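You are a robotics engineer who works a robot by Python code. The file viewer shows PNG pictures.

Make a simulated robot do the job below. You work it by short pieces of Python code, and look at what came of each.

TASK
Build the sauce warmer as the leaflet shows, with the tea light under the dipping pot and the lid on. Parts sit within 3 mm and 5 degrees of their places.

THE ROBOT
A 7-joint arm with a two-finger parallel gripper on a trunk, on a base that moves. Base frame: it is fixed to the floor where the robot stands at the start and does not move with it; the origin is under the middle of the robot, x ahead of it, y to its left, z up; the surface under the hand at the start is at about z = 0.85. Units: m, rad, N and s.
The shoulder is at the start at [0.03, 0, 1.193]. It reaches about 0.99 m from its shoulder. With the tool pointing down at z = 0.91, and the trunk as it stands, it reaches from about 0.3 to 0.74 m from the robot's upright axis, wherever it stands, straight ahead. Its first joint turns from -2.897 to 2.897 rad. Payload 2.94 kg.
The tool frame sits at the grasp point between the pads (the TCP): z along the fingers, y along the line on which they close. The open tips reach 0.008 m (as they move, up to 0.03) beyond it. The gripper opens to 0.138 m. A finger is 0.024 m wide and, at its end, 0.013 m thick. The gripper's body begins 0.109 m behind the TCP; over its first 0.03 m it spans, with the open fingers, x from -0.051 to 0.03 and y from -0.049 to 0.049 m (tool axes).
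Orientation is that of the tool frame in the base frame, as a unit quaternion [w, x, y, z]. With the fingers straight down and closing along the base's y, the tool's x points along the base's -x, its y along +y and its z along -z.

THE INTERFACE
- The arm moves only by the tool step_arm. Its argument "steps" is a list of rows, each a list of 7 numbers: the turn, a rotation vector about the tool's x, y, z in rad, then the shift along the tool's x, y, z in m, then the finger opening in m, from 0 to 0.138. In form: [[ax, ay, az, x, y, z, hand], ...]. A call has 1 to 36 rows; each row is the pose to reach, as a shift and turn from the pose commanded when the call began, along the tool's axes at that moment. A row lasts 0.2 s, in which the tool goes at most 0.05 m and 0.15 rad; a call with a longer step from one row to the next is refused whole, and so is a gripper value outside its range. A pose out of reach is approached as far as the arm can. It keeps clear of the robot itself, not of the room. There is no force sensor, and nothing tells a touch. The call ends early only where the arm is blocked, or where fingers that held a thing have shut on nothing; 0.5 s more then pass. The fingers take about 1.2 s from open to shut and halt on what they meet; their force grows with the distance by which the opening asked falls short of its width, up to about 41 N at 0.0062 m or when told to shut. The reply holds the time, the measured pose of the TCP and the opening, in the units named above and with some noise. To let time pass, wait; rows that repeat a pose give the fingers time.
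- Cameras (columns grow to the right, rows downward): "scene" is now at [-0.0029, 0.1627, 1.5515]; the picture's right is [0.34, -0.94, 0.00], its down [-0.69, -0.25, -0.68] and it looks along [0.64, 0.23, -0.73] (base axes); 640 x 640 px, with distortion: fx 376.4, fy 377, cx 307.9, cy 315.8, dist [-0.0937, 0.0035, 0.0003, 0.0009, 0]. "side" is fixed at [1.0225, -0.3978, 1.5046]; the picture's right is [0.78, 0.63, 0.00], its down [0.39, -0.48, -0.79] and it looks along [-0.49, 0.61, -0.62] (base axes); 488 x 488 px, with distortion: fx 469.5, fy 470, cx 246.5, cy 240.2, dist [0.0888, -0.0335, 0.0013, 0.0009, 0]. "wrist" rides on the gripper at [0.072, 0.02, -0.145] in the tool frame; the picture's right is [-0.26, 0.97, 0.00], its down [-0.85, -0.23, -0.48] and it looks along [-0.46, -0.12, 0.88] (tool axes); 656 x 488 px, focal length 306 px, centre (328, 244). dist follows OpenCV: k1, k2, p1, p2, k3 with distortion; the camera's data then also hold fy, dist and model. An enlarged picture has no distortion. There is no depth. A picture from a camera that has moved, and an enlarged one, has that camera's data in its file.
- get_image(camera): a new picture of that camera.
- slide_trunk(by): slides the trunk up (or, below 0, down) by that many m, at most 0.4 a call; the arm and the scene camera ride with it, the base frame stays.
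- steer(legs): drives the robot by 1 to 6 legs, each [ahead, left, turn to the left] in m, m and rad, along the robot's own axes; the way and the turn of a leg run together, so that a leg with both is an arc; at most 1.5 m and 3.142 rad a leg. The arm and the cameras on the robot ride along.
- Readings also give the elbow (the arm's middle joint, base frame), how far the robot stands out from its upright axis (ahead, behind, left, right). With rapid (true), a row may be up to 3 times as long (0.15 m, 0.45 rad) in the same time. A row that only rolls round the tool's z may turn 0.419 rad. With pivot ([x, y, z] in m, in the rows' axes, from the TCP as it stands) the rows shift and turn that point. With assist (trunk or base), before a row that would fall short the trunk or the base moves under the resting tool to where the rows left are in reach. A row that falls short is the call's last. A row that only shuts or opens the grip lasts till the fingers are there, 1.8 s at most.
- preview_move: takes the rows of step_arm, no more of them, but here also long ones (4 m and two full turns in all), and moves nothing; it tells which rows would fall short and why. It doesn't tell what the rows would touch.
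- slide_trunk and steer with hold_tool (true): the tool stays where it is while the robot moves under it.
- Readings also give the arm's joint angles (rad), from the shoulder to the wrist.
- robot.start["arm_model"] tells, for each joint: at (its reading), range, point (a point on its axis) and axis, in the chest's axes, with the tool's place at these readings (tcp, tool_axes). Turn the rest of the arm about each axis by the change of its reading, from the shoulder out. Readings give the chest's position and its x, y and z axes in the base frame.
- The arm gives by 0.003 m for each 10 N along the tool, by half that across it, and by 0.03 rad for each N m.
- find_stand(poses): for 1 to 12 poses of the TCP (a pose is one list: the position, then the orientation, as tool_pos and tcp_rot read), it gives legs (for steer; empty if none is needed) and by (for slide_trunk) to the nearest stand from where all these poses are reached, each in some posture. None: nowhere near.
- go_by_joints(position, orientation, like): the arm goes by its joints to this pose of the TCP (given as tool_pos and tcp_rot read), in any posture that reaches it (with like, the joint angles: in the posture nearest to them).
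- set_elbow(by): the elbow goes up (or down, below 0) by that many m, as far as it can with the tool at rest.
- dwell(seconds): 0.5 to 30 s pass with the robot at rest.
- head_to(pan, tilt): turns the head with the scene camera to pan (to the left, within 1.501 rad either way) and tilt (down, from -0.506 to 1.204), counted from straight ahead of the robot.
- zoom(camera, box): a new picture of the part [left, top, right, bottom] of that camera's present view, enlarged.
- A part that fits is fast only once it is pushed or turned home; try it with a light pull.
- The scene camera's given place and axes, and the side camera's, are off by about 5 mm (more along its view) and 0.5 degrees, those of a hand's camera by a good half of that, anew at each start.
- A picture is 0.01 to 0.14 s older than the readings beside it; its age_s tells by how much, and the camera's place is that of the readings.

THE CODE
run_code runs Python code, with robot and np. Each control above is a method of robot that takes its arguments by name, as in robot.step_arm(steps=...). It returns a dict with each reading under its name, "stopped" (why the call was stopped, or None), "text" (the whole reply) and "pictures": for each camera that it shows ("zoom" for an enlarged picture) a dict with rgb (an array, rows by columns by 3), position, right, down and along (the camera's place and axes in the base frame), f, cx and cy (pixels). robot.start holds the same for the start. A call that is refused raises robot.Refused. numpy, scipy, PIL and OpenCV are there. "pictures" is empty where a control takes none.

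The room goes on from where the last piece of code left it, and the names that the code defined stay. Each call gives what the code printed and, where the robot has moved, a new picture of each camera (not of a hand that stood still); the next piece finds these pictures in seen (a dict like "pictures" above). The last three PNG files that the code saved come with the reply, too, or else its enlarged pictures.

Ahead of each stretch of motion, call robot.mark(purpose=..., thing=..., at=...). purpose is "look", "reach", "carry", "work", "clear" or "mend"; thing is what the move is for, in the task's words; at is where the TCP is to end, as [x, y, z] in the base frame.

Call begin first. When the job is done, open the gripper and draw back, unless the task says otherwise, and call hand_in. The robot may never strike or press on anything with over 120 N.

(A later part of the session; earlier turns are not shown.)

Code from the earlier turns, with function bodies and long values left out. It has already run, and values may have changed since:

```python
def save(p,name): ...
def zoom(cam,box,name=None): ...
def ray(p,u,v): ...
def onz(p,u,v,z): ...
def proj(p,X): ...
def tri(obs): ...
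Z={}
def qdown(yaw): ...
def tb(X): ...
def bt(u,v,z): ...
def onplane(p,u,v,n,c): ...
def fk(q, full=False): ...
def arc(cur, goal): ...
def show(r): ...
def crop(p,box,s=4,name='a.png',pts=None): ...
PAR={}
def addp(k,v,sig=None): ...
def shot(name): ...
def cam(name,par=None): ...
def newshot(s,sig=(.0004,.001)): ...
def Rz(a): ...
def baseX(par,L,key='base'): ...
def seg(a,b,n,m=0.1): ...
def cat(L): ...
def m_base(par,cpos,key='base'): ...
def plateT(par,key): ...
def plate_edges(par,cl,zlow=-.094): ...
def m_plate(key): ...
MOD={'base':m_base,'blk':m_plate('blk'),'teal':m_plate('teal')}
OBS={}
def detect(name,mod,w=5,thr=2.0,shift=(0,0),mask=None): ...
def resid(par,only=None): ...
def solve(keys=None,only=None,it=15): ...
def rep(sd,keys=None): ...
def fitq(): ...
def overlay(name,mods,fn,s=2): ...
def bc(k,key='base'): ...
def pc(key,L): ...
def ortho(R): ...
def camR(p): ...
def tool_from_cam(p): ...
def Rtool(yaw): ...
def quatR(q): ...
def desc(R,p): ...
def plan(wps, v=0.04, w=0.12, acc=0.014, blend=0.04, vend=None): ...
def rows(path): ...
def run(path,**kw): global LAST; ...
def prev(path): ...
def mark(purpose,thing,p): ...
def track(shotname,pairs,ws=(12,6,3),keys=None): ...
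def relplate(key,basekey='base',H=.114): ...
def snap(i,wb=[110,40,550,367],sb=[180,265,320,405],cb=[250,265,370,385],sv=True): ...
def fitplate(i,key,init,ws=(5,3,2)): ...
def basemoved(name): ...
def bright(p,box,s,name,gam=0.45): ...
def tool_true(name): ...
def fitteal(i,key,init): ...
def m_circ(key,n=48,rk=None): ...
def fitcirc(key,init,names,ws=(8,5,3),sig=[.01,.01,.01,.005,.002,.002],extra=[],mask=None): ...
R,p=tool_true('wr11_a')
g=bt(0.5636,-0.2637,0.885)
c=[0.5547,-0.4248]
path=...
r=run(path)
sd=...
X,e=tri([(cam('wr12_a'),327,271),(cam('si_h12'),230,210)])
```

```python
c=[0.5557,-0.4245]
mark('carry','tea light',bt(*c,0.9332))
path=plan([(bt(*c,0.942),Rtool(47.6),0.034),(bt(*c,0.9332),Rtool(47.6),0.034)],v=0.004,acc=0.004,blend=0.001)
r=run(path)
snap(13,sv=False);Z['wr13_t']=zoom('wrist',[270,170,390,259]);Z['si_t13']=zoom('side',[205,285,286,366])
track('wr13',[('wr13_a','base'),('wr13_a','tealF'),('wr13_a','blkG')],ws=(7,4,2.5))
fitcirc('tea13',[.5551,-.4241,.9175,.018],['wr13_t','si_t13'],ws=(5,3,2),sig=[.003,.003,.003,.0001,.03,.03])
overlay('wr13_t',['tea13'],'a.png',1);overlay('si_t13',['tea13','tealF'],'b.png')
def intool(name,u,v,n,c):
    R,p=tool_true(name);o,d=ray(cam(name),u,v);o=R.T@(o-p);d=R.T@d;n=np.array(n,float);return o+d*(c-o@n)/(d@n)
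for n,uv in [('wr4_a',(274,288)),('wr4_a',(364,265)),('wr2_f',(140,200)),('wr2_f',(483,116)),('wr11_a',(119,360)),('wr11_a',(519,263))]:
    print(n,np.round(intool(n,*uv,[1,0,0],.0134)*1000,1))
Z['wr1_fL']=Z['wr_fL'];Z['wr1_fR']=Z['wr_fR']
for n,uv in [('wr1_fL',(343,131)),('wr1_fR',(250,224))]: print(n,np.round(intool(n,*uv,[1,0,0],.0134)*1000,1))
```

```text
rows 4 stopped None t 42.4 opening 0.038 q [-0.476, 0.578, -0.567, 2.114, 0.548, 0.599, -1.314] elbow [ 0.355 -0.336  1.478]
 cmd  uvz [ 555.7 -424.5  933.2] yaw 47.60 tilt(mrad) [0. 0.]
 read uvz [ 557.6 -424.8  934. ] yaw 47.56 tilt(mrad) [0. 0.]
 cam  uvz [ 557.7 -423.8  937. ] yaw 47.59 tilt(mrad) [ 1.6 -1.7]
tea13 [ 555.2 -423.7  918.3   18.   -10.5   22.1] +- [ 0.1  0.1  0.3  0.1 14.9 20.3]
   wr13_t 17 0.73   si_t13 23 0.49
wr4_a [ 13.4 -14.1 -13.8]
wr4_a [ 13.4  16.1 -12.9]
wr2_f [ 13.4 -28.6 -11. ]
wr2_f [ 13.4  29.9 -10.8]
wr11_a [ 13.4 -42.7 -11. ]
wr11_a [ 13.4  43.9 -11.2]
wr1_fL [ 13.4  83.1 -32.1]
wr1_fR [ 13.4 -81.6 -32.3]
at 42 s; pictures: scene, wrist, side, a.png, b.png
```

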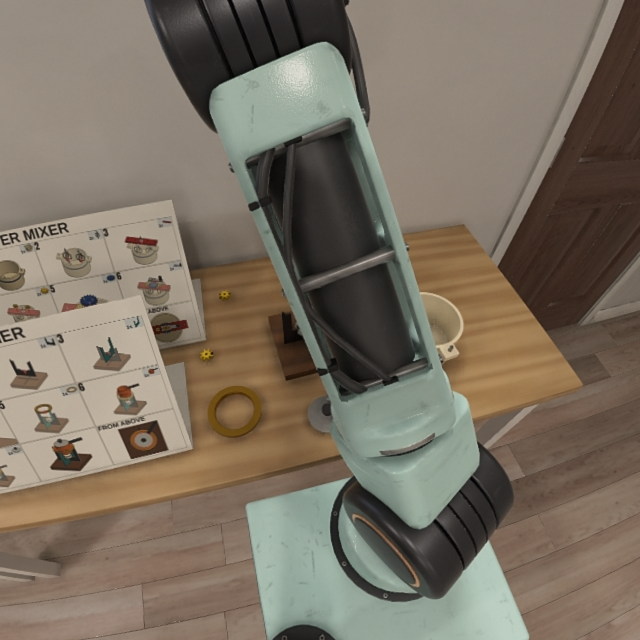

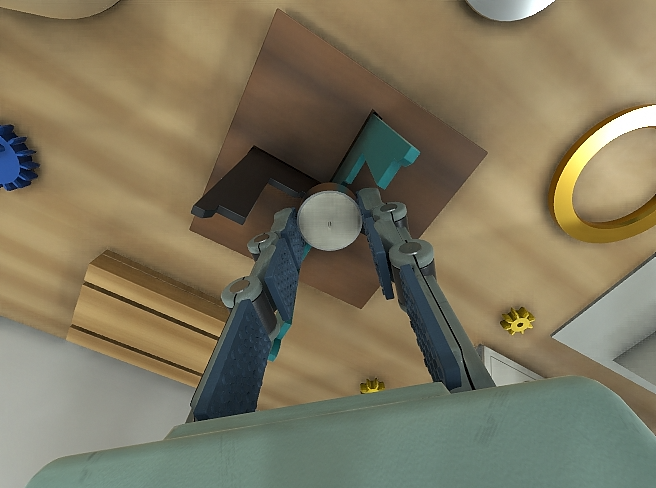

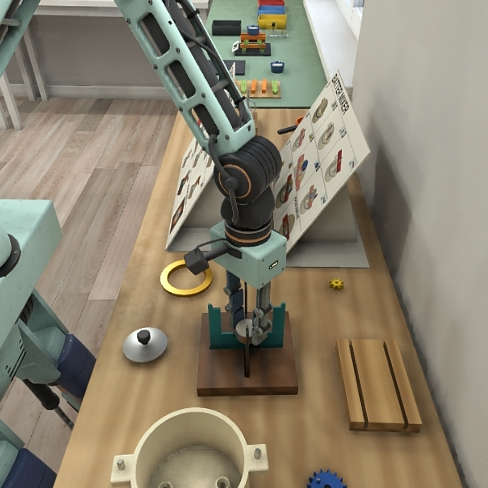

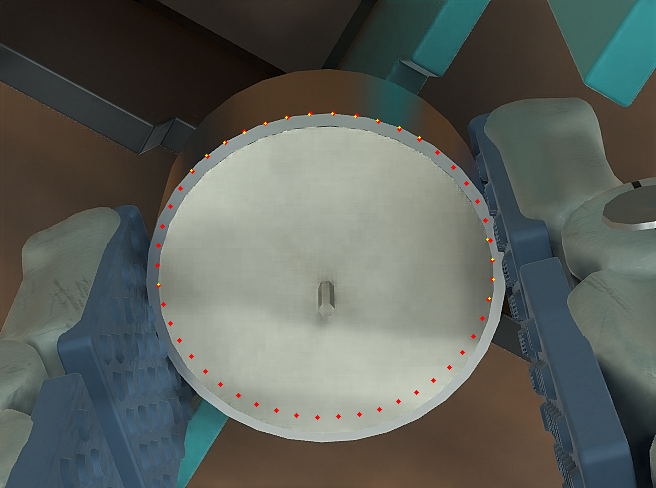

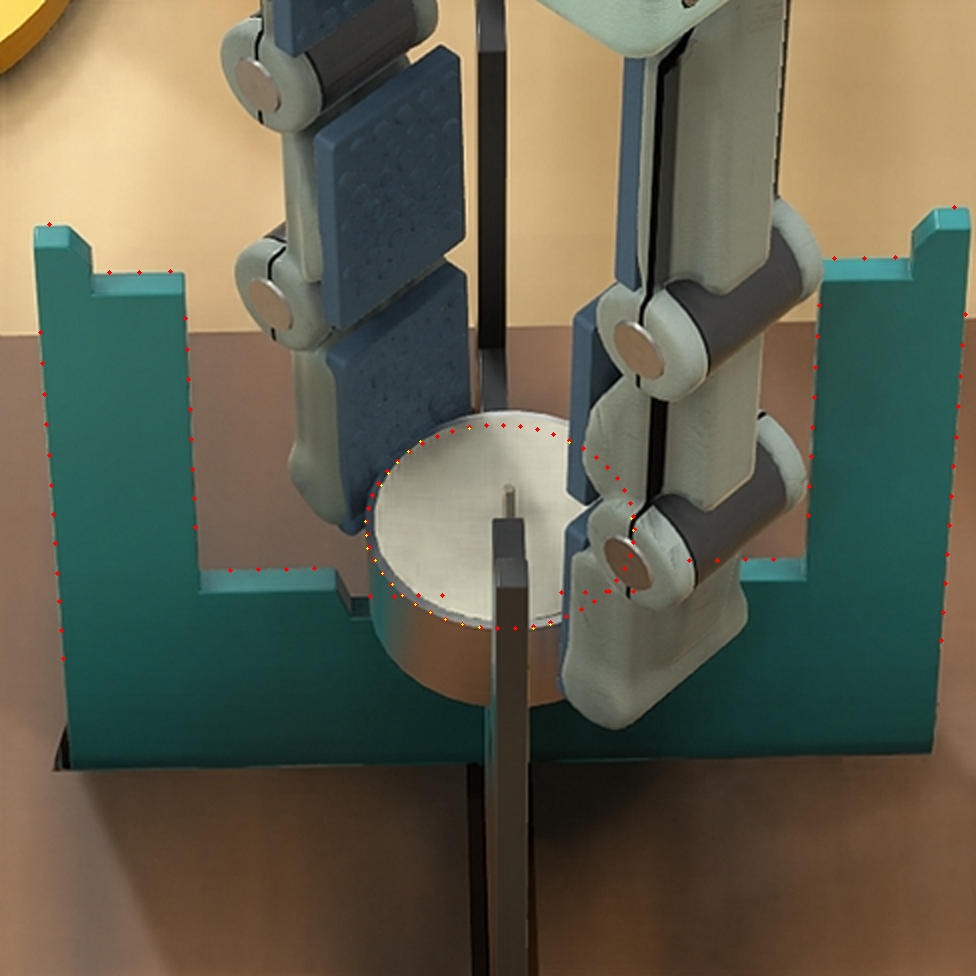

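```python
R12,p12=tool_true('wr12_a');tl=R12.T@(bt(*PAR['tea12'][:3])-p12)
R,p=tool_true('wr13_a');print(desc(R,p));X=tb(p+R@tl);print(X)
fitcirc('tea13',list(X)+[.018],['wr13_t','si_t13'],ws=(4,3,2),sig=[.003,.003,.003,.0001,.03,.03])
overlay('wr13_t',['tea13'],'a.png',1);overlay('si_t13',['tea13','tealF'],'b.png',1);overlay('wr13_a',['base','tealF','blkG'],'c.png',2)
```

```text
uvz [ 557.4 -422.7  935.7] yaw 47.59 tilt(mrad) [ 1.4 -0.9]
[ 0.5563 -0.4229  0.9192]
tea13 [ 556.2 -422.9  919.2   18.    -2.7   -7.1] +- [0.1 0.1 0.2 0.  8.2 8.3]
   wr13_t 47 0.16   si_t13 26 0.24
at 42 s; pictures: a.png, b.png, c.png
```

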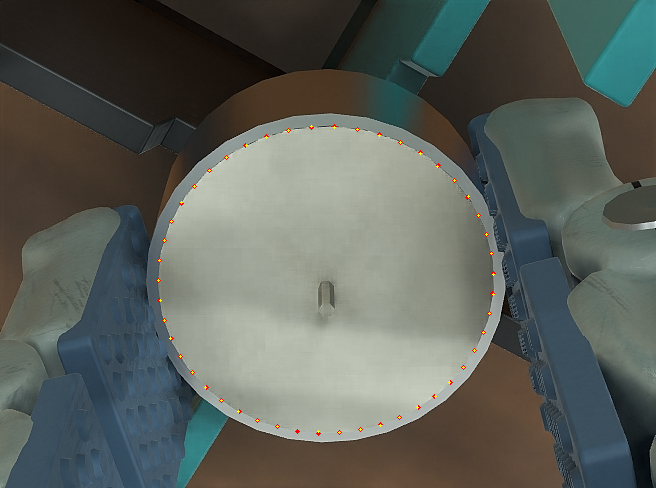

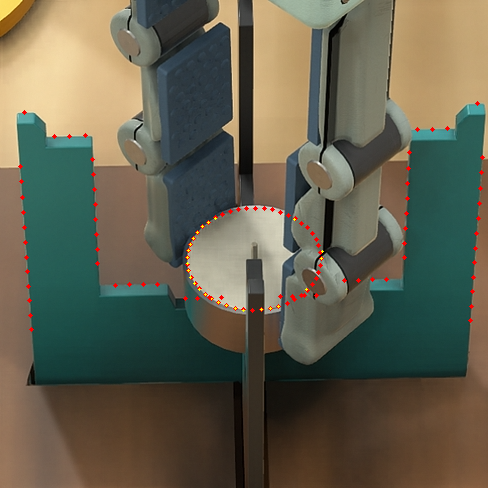

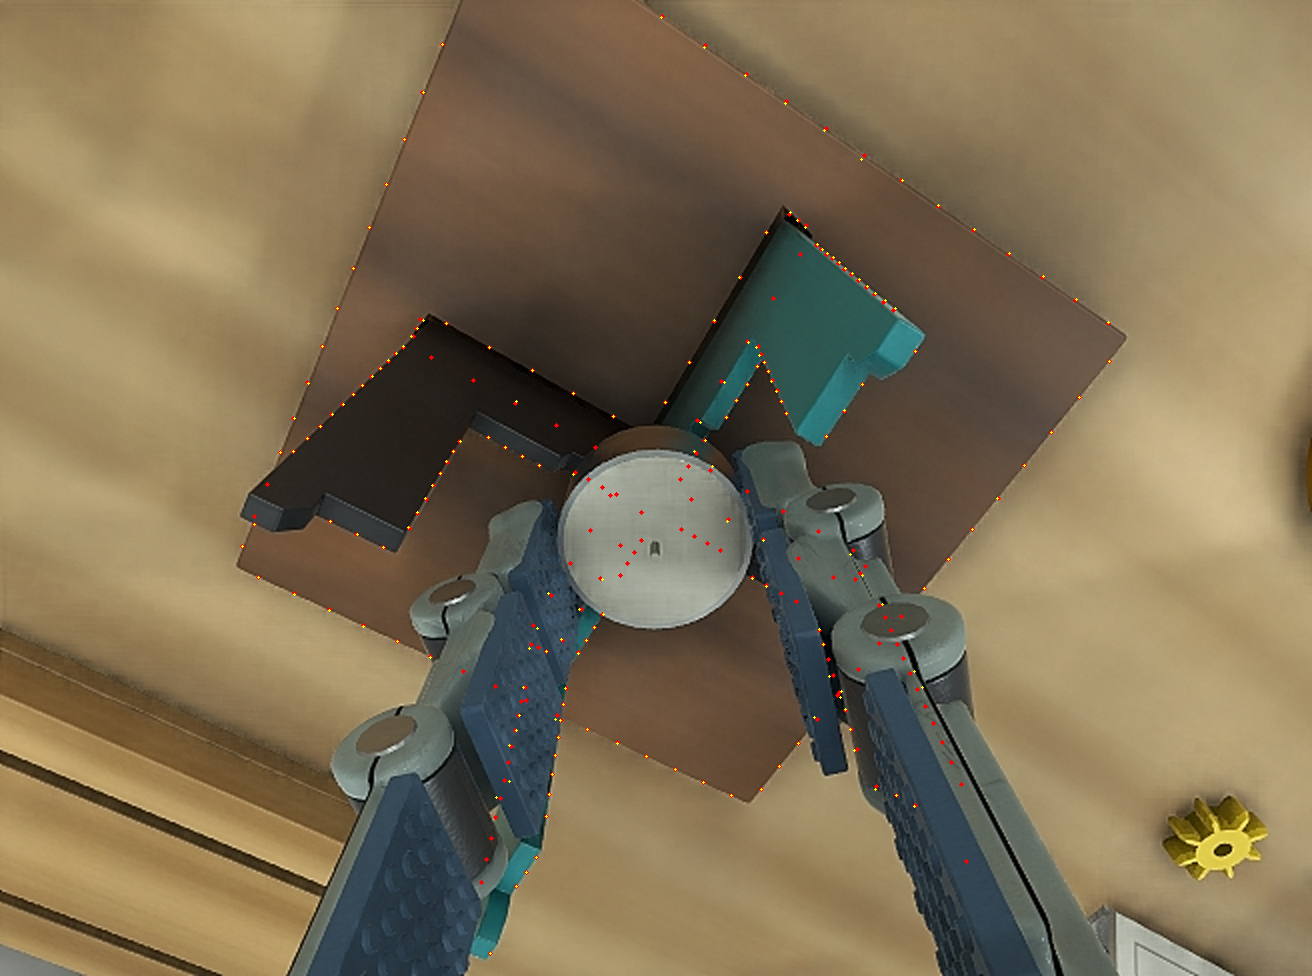

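```python
c=[0.5549,-0.4254]
mark('carry','tea light',bt(*c,0.9318))
r=run([(bt(*c,0.9328),Rtool(47.6),0.034),(bt(*c,0.9318),Rtool(47.6),0.034)])
snap(14,sv=False);Z['wr14_t']=zoom('wrist',[270,170,390,259]);Z['si_t14']=zoom('side',[205,285,286,366])
track('wr14',[('wr14_a','base'),('wr14_a','tealF'),('wr14_a','blkG')],ws=(7,4,2.5))
R,p=tool_true('wr14_a');print(desc(R,p));X=tb(p+R@tl);print(X)
fitcirc('tea14',list(X)+[.018],['wr14_t','si_t14'],ws=(4,3,2),sig=[.003,.003,.003,.0001,.03,.03])
overlay('wr14_t',['tea14'],'a.png',1);overlay('si_t14',['tea14','tealF'],'b.png',1)
```

```text
rows 2 stopped None t 43.2 opening 0.038 q [-0.471, 0.576, -0.567, 2.115, 0.548, 0.595, -1.318] elbow [ 0.354 -0.338  1.482]
 cmd  uvz [ 554.9 -425.4  931.8] yaw 47.60 tilt(mrad) [0. 0.]
 read uvz [ 557.6 -425.1  935.2] yaw 47.39 tilt(mrad) [-3.8 -2.3]
 cam  uvz [ 556.8 -424.8  935.5] yaw 47.47 tilt(mrad) [ 0.1 -1.2]
uvz [ 557.3 -424.   935.8] yaw 47.48 tilt(mrad) [-0.3 -1.7]
[ 0.5562 -0.4242  0.9193]
tea14 [ 556.3 -424.2  919.    18.    -4.3   -8.3] +- [0.1 0.1 0.2 0.  8.5 8.3]
   wr14_t 47 0.23   si_t14 26 0.32
at 43 s; pictures: scene, wrist, side, a.png, b.png
```

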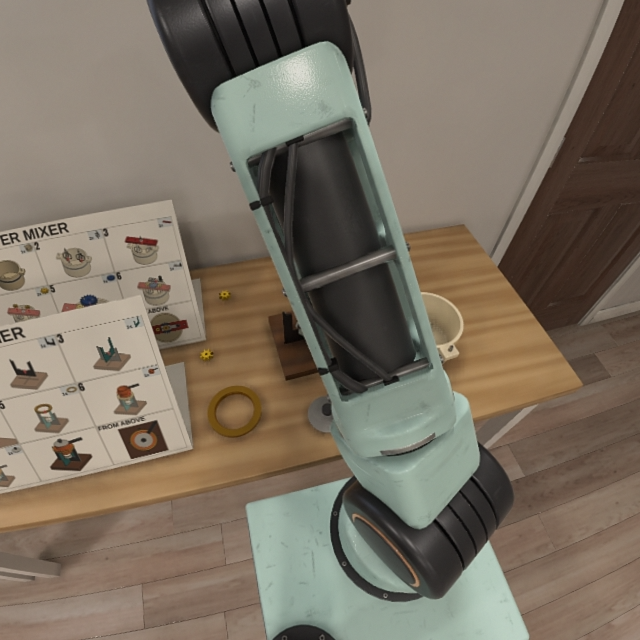

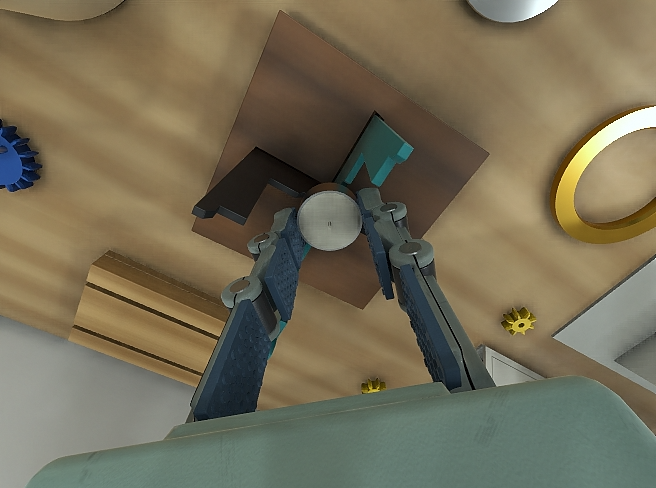

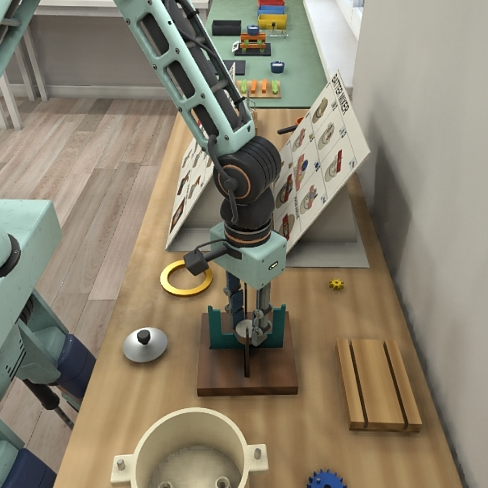

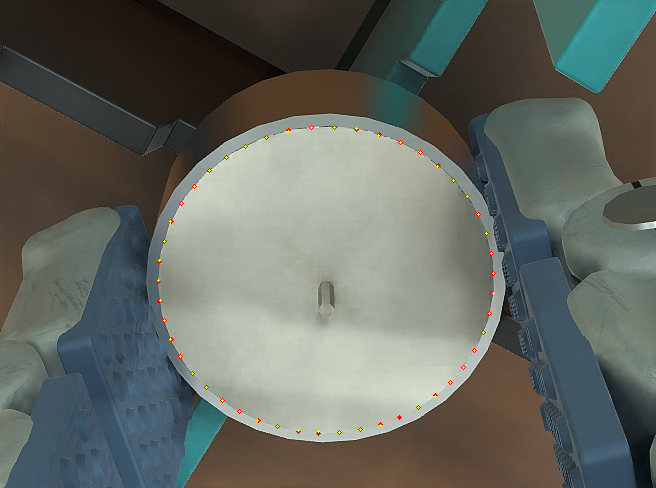

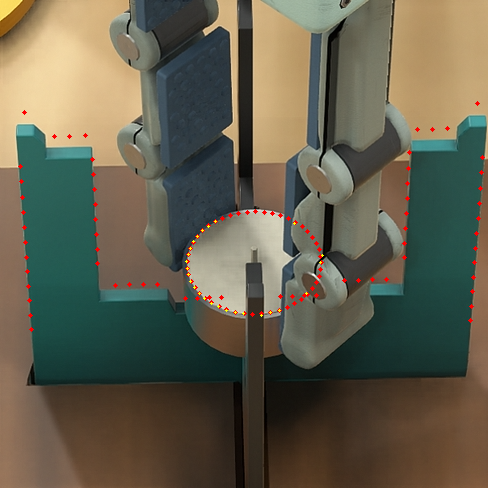

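```python
c=cam('si_t14');b=PAR['tea14'];d=c['position']-bt(*b[:3]);d[2]=0;d/=np.linalg.norm(d)
def near(cn,key,lim=.75):
    cp=cam(cn)['position'];o=bt(*PAR[key][:3]);d=cp-o;d[2]=0;d/=np.linalg.norm(d)
    return lambda a,X:((X-o)@d)/PAR[key][3]>lim
def bottom(key,name,r_,h,lim=.5,ws=(7,4,2)):
    b=PAR[key];fitcirc('bot',[b[0],b[1],b[2]-h,r_],[name],ws=ws,sig=[1e-5,1e-5,.005,1e-5,1e-4,1e-4],mask=near(name,key,lim));print(name,'height',round((b[2]-PAR['bot'][2])*1000,1))
bottom('tea14','si_t14',.0192,.016);overlay('si_t14',['bot'],'a.png',2)
bottom('tea14','wr14_t',.0192,.016);overlay('wr14_t',['bot'],'b.png',1)
bottom('tea','wr10_tea',.0192,.016);bottom('tea','si_ring',.0192,.016);bottom('ring','si_ring',.052,.008);overlay('si_ring',['bot'],'c.png',2)
addp('t14',PAR['tealF']+[0,-.003,0,.03,0,0],[.003,.005,.003,.05,.01,.02]);MOD['t14']=m_plate('t14')
addp('b14',PAR['blkG']+[0,-.001,0,0,0,0],[.003,.003,.003,.03,.01,.02]);MOD['b14']=m_plate('b14')
for k in [('wr14_a','tealF'),('wr14_a','blkG')]: del OBS[k]
rep(track('x',[('wr14_a','t14'),('si_t14','t14'),('wr14_a','b14'),('si_t14','b14'),('wr14_a','base')],ws=(6,4,2),keys=['t14','b14','nwr14']))
relplate('t14');relplate('b14')
```

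```text
bot [ 556.3 -424.2  902.8   19.2    0.    -0. ] +- [0.  0.  0.2 0.  0.1 0.1]
   si_t14 13 0.21
si_t14 height 16.2
bot [ 556.3 -424.2  903.5   19.2    0.     0. ] +- [0.  0.  0.2 0.  0.1 0.1]
   wr14_t 16 0.35
wr14_t height 15.5
bot [ 564.  -263.1  853.2   19.2    0.    -0. ] +- [0.  0.  0.1 0.  0.1 0.1]
   wr10_tea 17 0.27
wr10_tea height 16.0
bot [ 564.  -263.1  852.8   19.2    0.     0. ] +- [0.  0.  0.4 0.  0.1 0.1]
   si_ring 13 0.35
si_ring height 16.5
bot [ 431.2 -240.2  855.1   52.    -0.    -0. ] +- [0.  0.  0.3 0.  0.1 0.1]
   si_ring 13 0.09
si_ring height 6.9
t14 [  555.8  -428.2   975.5    40.7     2.2 -1522.2] +- [0.2 0.3 0.3 3.2 3.  2.7]
b14 [ 555.2 -425.   975.3   -0.4   -2.2   47.8] +- [0.1 0.3 0.5 3.2 5.2 1.4]
nwr14 [ 0.2  0.8  0.2 -0.3  0.2  0.1] +- [0.3 0.3 0.3 1.2 1.3 1.2]
bot+ [ 60.58   0.72 -13.1 ]
bot- [-59.42   0.3  -12.83]
botc [  0.58   0.51 -12.96]
top [  0.85  -4.12 100.94]
bot+ [  0.23  59.33 -13.06]
bot- [  0.55 -60.67 -13.32]
botc [  0.39  -0.67 -13.19]
top [  0.35  -0.92 100.81]
at 43 s; pictures: a.png, b.png, c.png
```

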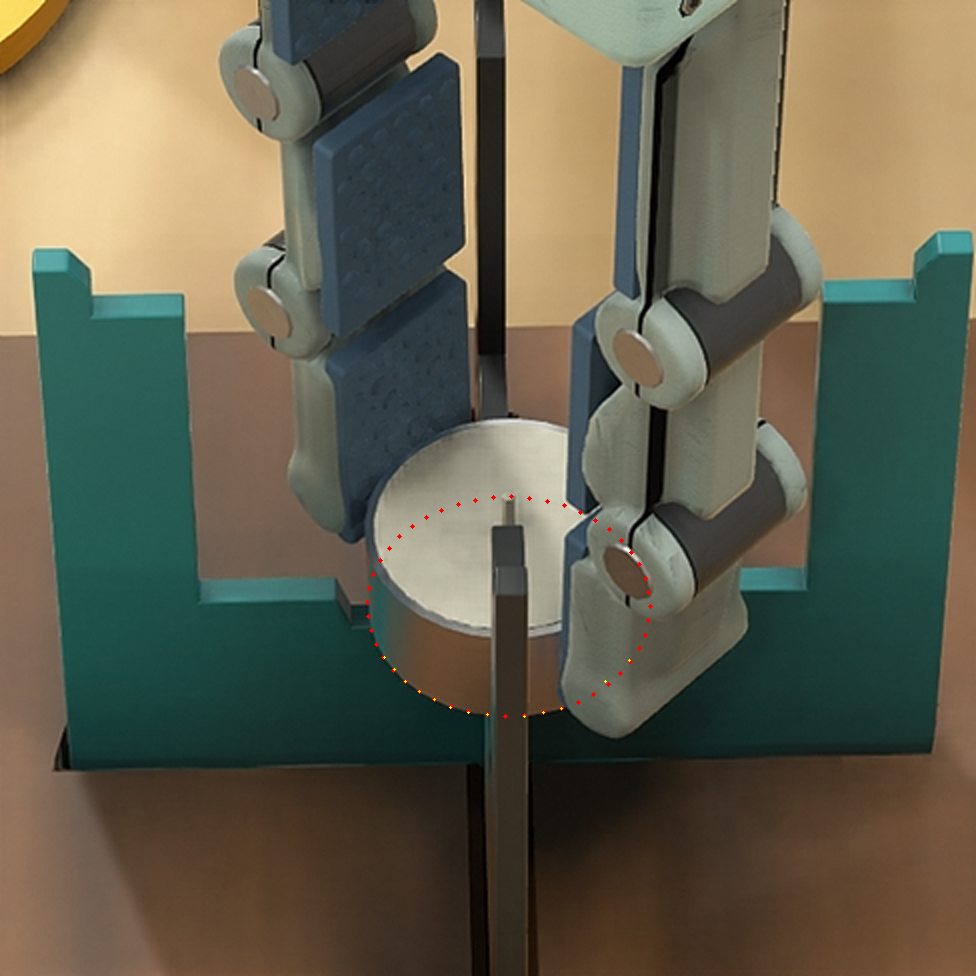

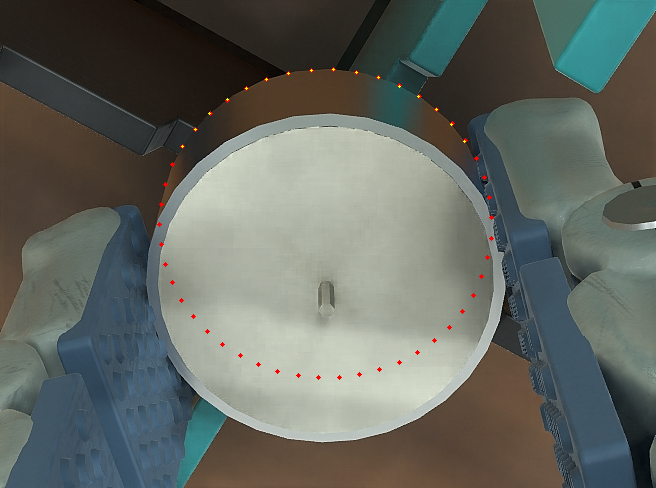

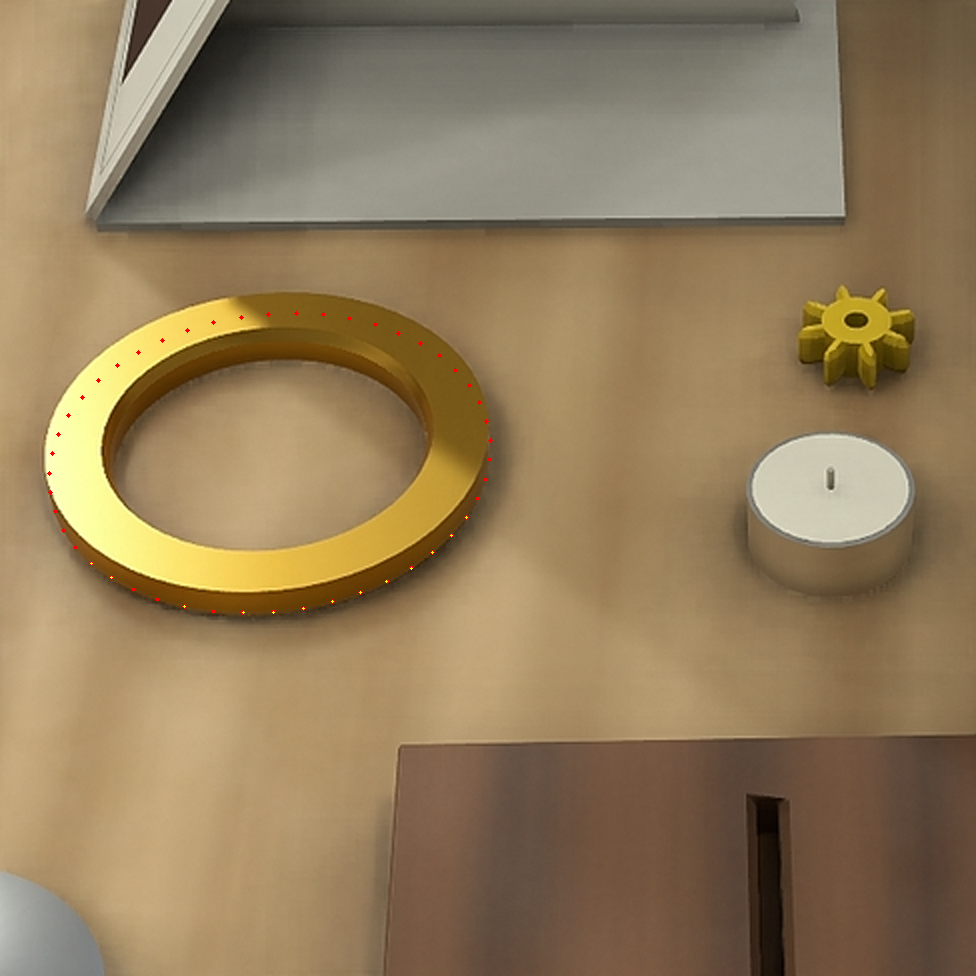

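```python
e=bt(0.5547,-0.4252,0.9362)
mark('mend','right the teal plate under the tea light',e)
r=run([(bt(0.5549,-0.4245,0.9328),Rtool(47.6),0.034),(bt(0.5549,-0.4245,0.9355),Rtool(47.6),0.034),(e,Rtool(47.6),0.034)])
snap(15,sv=False);Z['wr15_t']=zoom('wrist',[270,170,390,259]);Z['si_t15']=zoom('side',[205,285,286,366])
track('wr15',[('wr15_a','base'),('wr15_a','blkG')],ws=(7,4,2.5))
R,p=tool_true('wr15_a');print(desc(R,p));X=tb(p+R@tl);print(X)
fitcirc('tea15',list(X)+[.018],['wr15_t','si_t15'],ws=(4,3,2),sig=[.003,.003,.003,.0001,.03,.03])
overlay('wr15_a',['tea15','tealF','blkG'],'a.png',2);overlay('si_t15',['tea15','tealF'],'b.png',2)
```

```text
rows 3 stopped None t 44.1 opening 0.038 q [-0.478, 0.569, -0.571, 2.124, 0.543, 0.595, -1.311] elbow [ 0.351 -0.339  1.482]
 cmd  uvz [ 554.7 -425.2  936.2] yaw 47.60 tilt(mrad) [0. 0.]
 read uvz [ 554. -425.  935.] yaw 47.72 tilt(mrad) [-2.  -0.2]
 cam  uvz [ 553.9 -424.9  935.4] yaw 47.55 tilt(mrad) [-3.2  1.9]
uvz [ 554.8 -423.3  936.4] yaw 47.57 tilt(mrad) [-2.9  0.8]
[ 0.5536 -0.4235  0.9199]
tea15 [ 553.6 -423.6  920.    18.    -6.7   -2.9] +- [0.1 0.1 0.2 0.  8.3 8.7]
   wr15_t 45 0.18   si_t15 27 0.5
at 44 s; pictures: scene, wrist, side, a.png, b.png
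```

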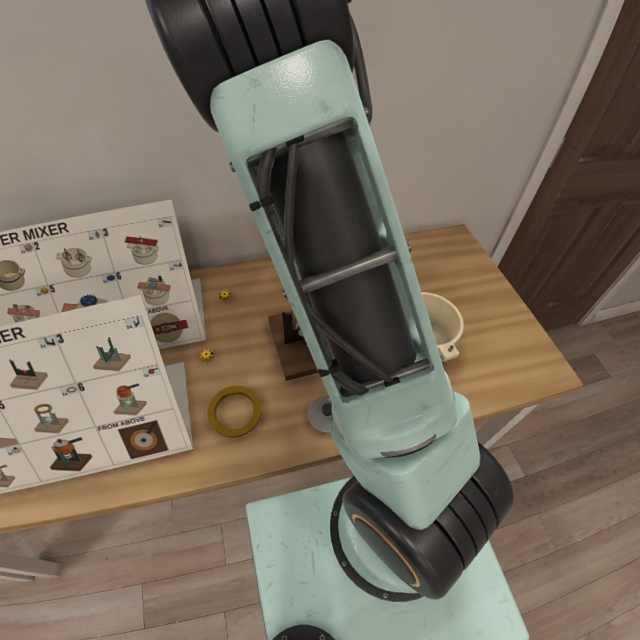

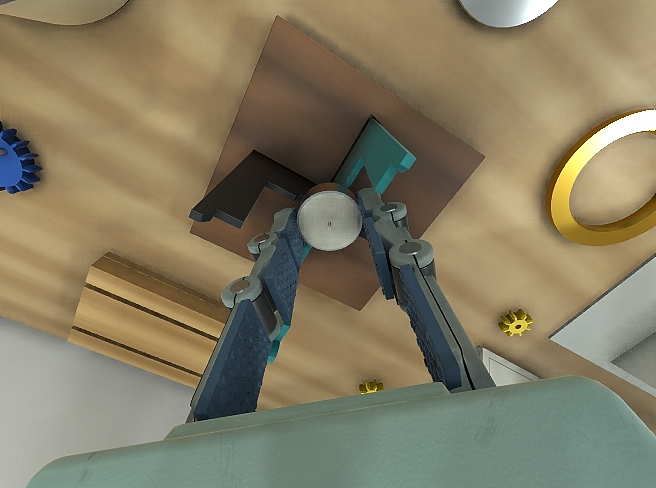

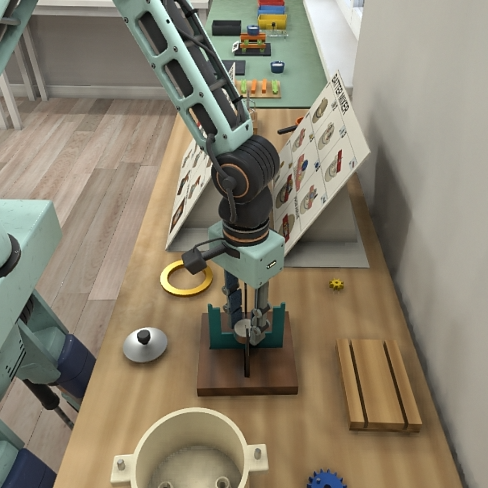

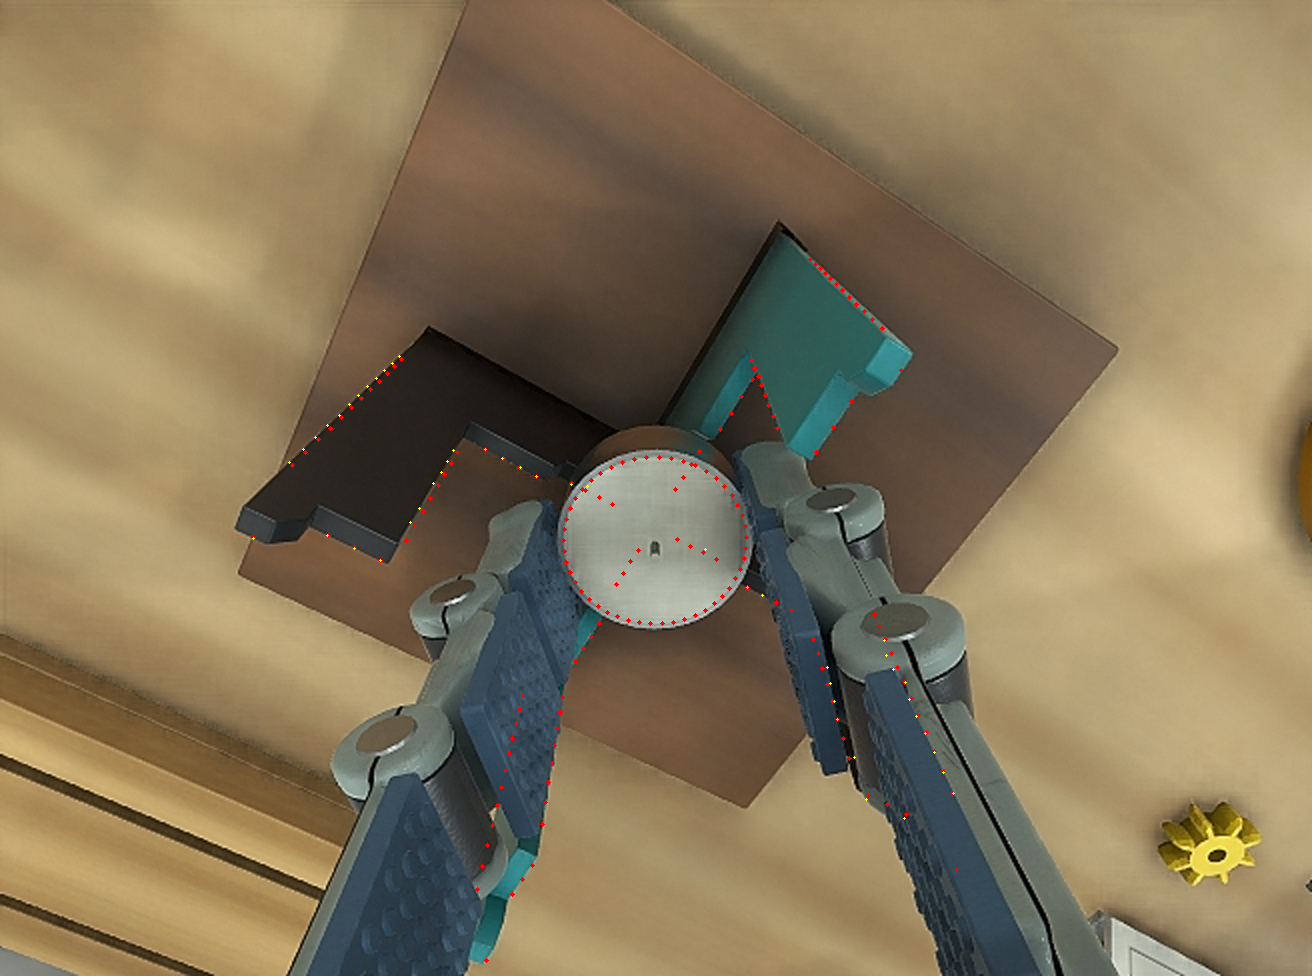

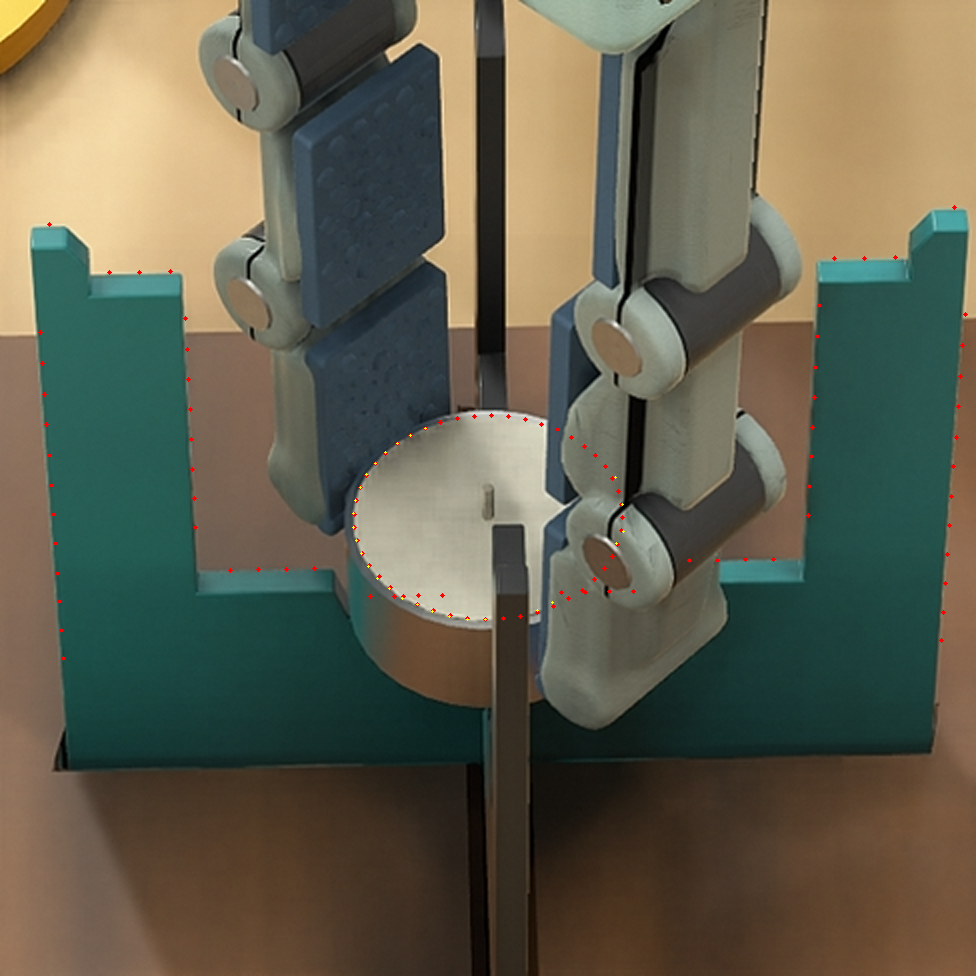

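```python
e=bt(0.5552,-0.4254,0.9352)
mark('clear','tea light',e)
r=run([(e,Rtool(47.6),0.034),(e,Rtool(47.6),0.05)])
g=bt(0.4307,-0.2410,0.8755)
mark('reach','ring of the sauce warmer',g)
path=plan([(bt(0.5552,-0.4254,0.98),Rtool(47.6),0.052),(bt(0.5552,-0.4254,1.035),Rtool(47.6),0.06),(bt(0.48,-0.31,1.025),Rtool(56),0.11),(bt(0.4307,-0.2410,0.975),Rtool(60),0.122),(bt(0.4307,-0.2410,0.893),Rtool(60),0.122)],v=0.035,acc=0.01,vend=0.007,blend=[0.01,0.03,0.04,0.04])
r=run(path)
Z['wr16_a']=zoom('wrist',[130,90,530,388],'a.png');Z['si_h16']=zoom('side',[135,210,245,320],'b.png');Z['si_b16']=zoom('side',[195,270,305,380],'c.png')
newshot('wr16',(.0008,.0015))
rep(track('wr16',[('wr16_a','ring'),('wr16_a','ringi')],ws=(6,3,2)))
R,p=tool_true('wr16_a');print(desc(R,p),'ring in tool',np.round(R.T@(bt(*PAR['ring'][:3])-p)*1000,1))
```

```text
rows 2 stopped None t 44.7 opening 0.0502 q [-0.476, 0.572, -0.569, 2.119, 0.545, 0.595, -1.312] elbow [ 0.352 -0.336  1.483]
 cmd  uvz [ 555.2 -425.4  935.2] yaw 47.60 tilt(mrad) [0. 0.]
 read uvz [ 555.2 -424.8  935.4] yaw 47.72 tilt(mrad) [-0.2  2. ]
 cam  uvz [ 554.6 -424.4  934.8] yaw 47.63 tilt(mrad) [-3.5  2.5]
rows 16 stopped None t 48.3 opening 0.1203 q [-0.88, 0.536, -0.342, 2.353, 0.555, 0.328, -0.995] elbow [ 0.293 -0.269  1.487]
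 cmd  uvz [ 430.7 -241.   893. ] yaw 60.00 tilt(mrad) [0. 0.]
 read uvz [ 431.5 -243.7  892.7] yaw 60.04 tilt(mrad) [-2.4  1.6]
 cam  uvz [ 431.7 -241.3  893.3] yaw 59.93 tilt(mrad) [-1.3  0.1]
nwr16 [ 0.6  0.6  0.3 -0.5  0.5  0.1] +- [0.3 0.3 0.3 1.4 1.4 1.5]
uvz [ 431.6 -240.2  893.4] yaw 59.94 tilt(mrad) [-0.6  0.1] ring in tool [ 0.1  0.4 31.4]
at 48 s; pictures: scene, wrist, side, a.png, b.png, c.png
```

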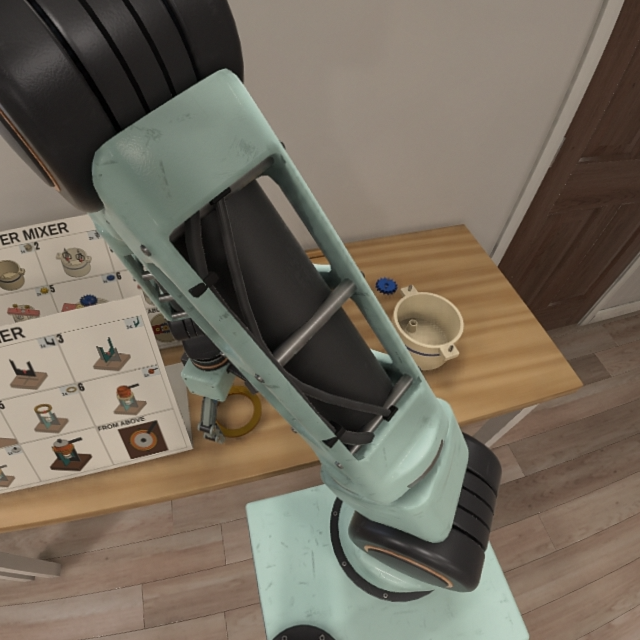

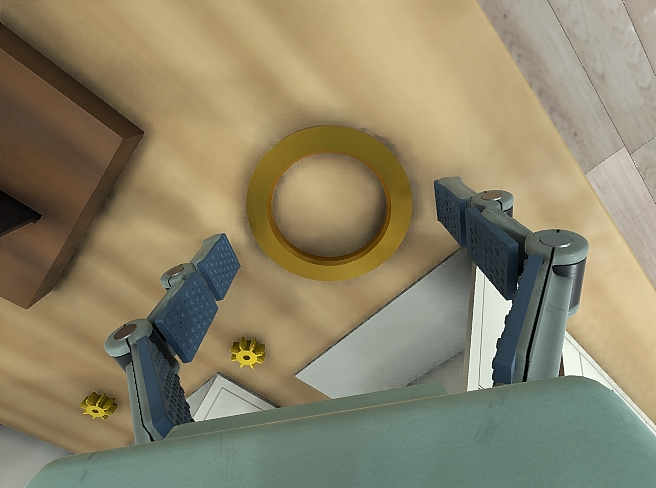

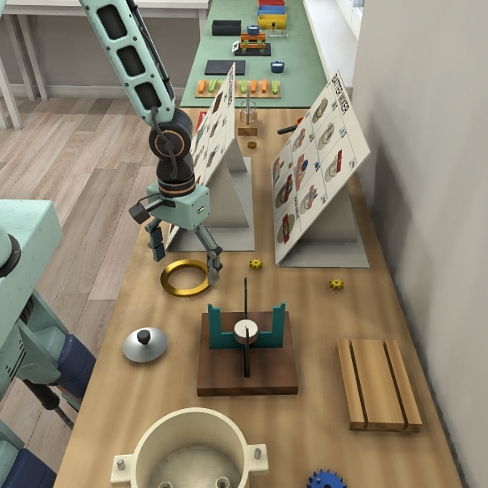

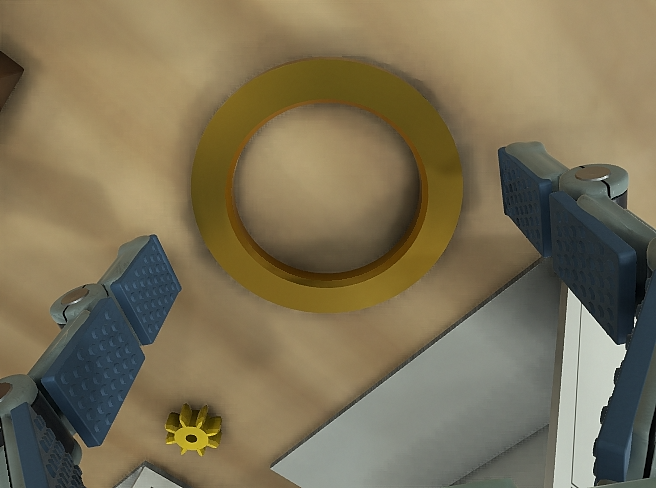

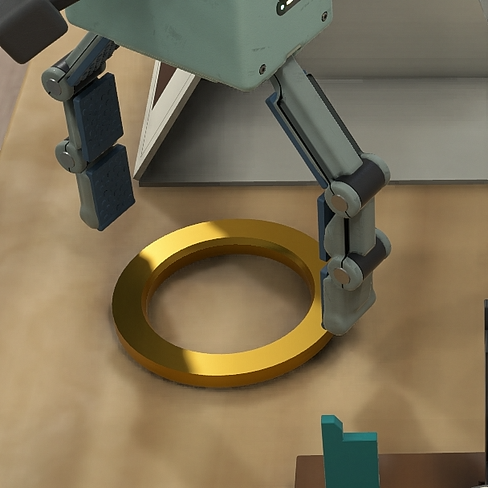

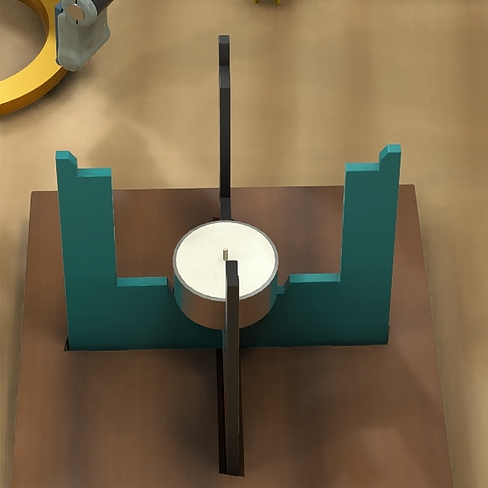

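```python
for nm,w_,s_ in [('cap-1',(73,297),(342,277)),('cap+1',(592,173),(64,160)),('tip+ near',(500,149),(101,231)),('tip+ far',(504,212),(134,202))]:
    X,e=tri([(cam('wr16_a'),*w_),(cam('si_h16'),*s_)]);print(nm,np.round(tb(X)*1000,1),e,np.round(R.T@(X-p)*1000,1))
fitcirc('tea16',[.554,-.424,.919,.018],['si_b16'],ws=(3,2),sig=[.003,.003,.0003,.0001,.03,.03])
addp('t16',PAR['tealF'].copy(),[.003,.005,.0004,.05,.01,.02]);MOD['t16']=m_plate('t16')
addp('b16',PAR['b14'].copy(),[.003,.003,.0004,.03,.005,.02]);MOD['b16']=m_plate('b16')
rep(track('x',[('si_b16','t16'),('si_b16','b16')],ws=(3,2),keys=['t16','b16']))
overlay('si_b16',['tea16','t16','b16'],'a.png')
```

```text
cap-1 [ 489.  -288.7  917. ] [0.2, 0.2] [ 13.3 -73.9 -23.6]
cap+1 [ 360.1 -215.4  918.4] [0.7, 0.7] [ 14.3  74.4 -25.1]
tip+ near [ 372.1 -219.   880. ] [0.2, 0.2] [11.4 62.2 13.4]
tip+ far [ 384.4 -200.5  881.9] [0.1, 0.1] [-10.7  60.8  11.5]
tea16 [ 553.9 -423.5  919.    18.    19.9   17. ] +- [ 0.2  0.3  0.3  0.1 14.4 17.7]
   si_b16 47 0.31
t16 [  555.3  -424.6   975.6     7.5     1.6 -1522.7] +- [0.2 0.5 0.4 6.2 4.6 6.2]
b16 [ 555.2 -424.5  975.3   -1.9   -2.2   49.5] +- [0.2 2.9 0.4 4.1 5.  1.8]
at 48 s; pictures: a.png
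```

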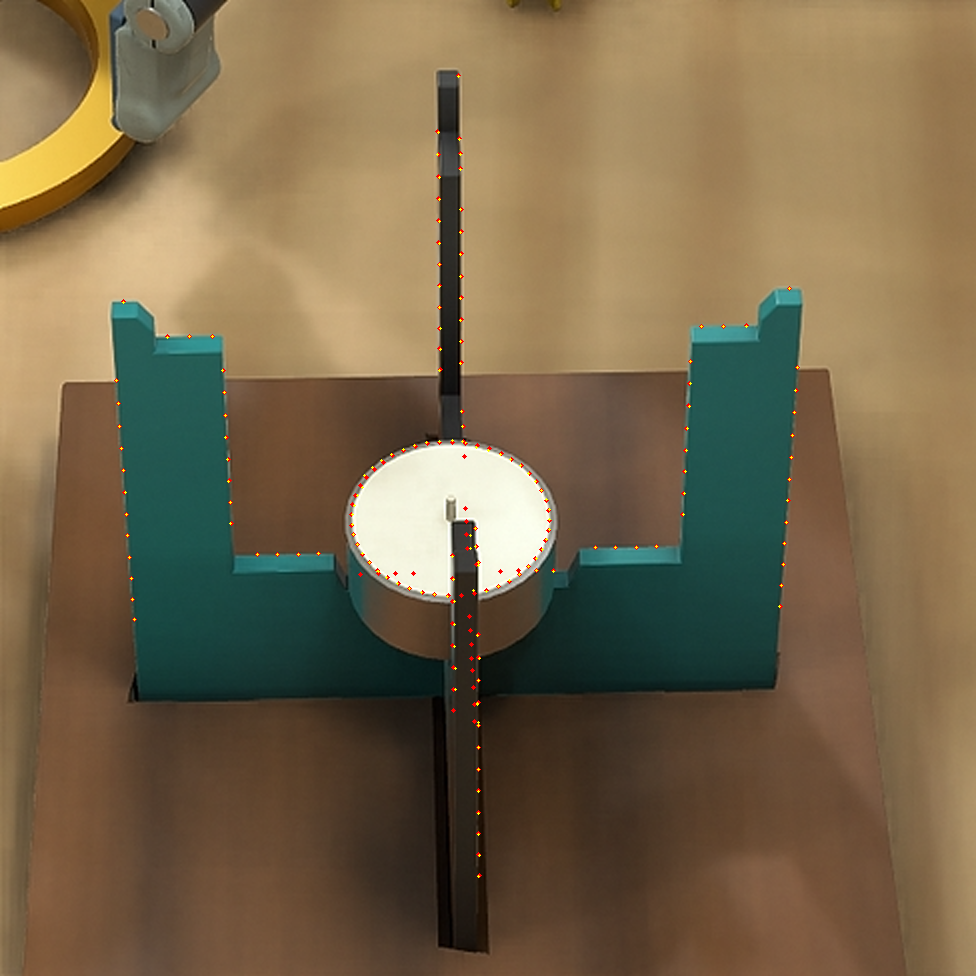

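```python
g=bt(0.4306,-0.2410,0.8745)
mark('reach','ring of the sauce warmer',g)
path=plan([(g,Rtool(60),0.116)],v=0.012,acc=0.008,vend=0.004)
path.append((g,Rtool(60),0.098))
r=run(path)
assert 0.0995<r['opening']<0.107
c=[0.5548,-0.4250]
mark('carry','ring of the sauce warmer',bt(*c,0.988))
path=plan([(bt(0.4306,-0.2410,0.90),Rtool(60),0.098),(bt(0.4306,-0.2410,1.03),Rtool(60),0.098),(bt(*c,1.035),Rtool(47.6),0.098),(bt(*c,1.002),Rtool(47.6),0.098)],v=0.033,acc=0.007,vend=0.005,blend=[0.01,0.07,0.025])
r=run(path)
snap(17,sb=[180,245,320,385])
```

```text
rows 5 stopped None t 50.2 opening 0.1031 q [-0.827, 0.585, -0.279, 2.346, 0.59, 0.276, -1.025] elbow [ 0.311 -0.261  1.477]
 cmd  uvz [ 430.6 -241.   874.5] yaw 60.00 tilt(mrad) [0. 0.]
 read uvz [ 430.7 -239.8  874.4] yaw 60.04 tilt(mrad) [-2.4  1.6]
 cam  uvz [ 431.5 -239.7  874.5] yaw 59.90 tilt(mrad) [-2.4  0.3]
rows 17 stopped None t 53.9 opening 0.1031 q [-0.607, 0.44, -0.724, 2.096, 0.426, 0.756, -1.216] elbow [ 0.308 -0.34   1.51 ]
 cmd  uvz [ 554.8 -425.  1002. ] yaw 47.60 tilt(mrad) [0. 0.]
 read uvz [ 554.  -424.8 1001. ] yaw 47.56 tilt(mrad) [2.  0.2]
 cam  uvz [ 554.5 -423.7 1001.5] yaw 47.59 tilt(mrad) [-0.9  2.1]
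at 54 s; pictures: scene, wrist, side, a.png, b.png, c.png
```

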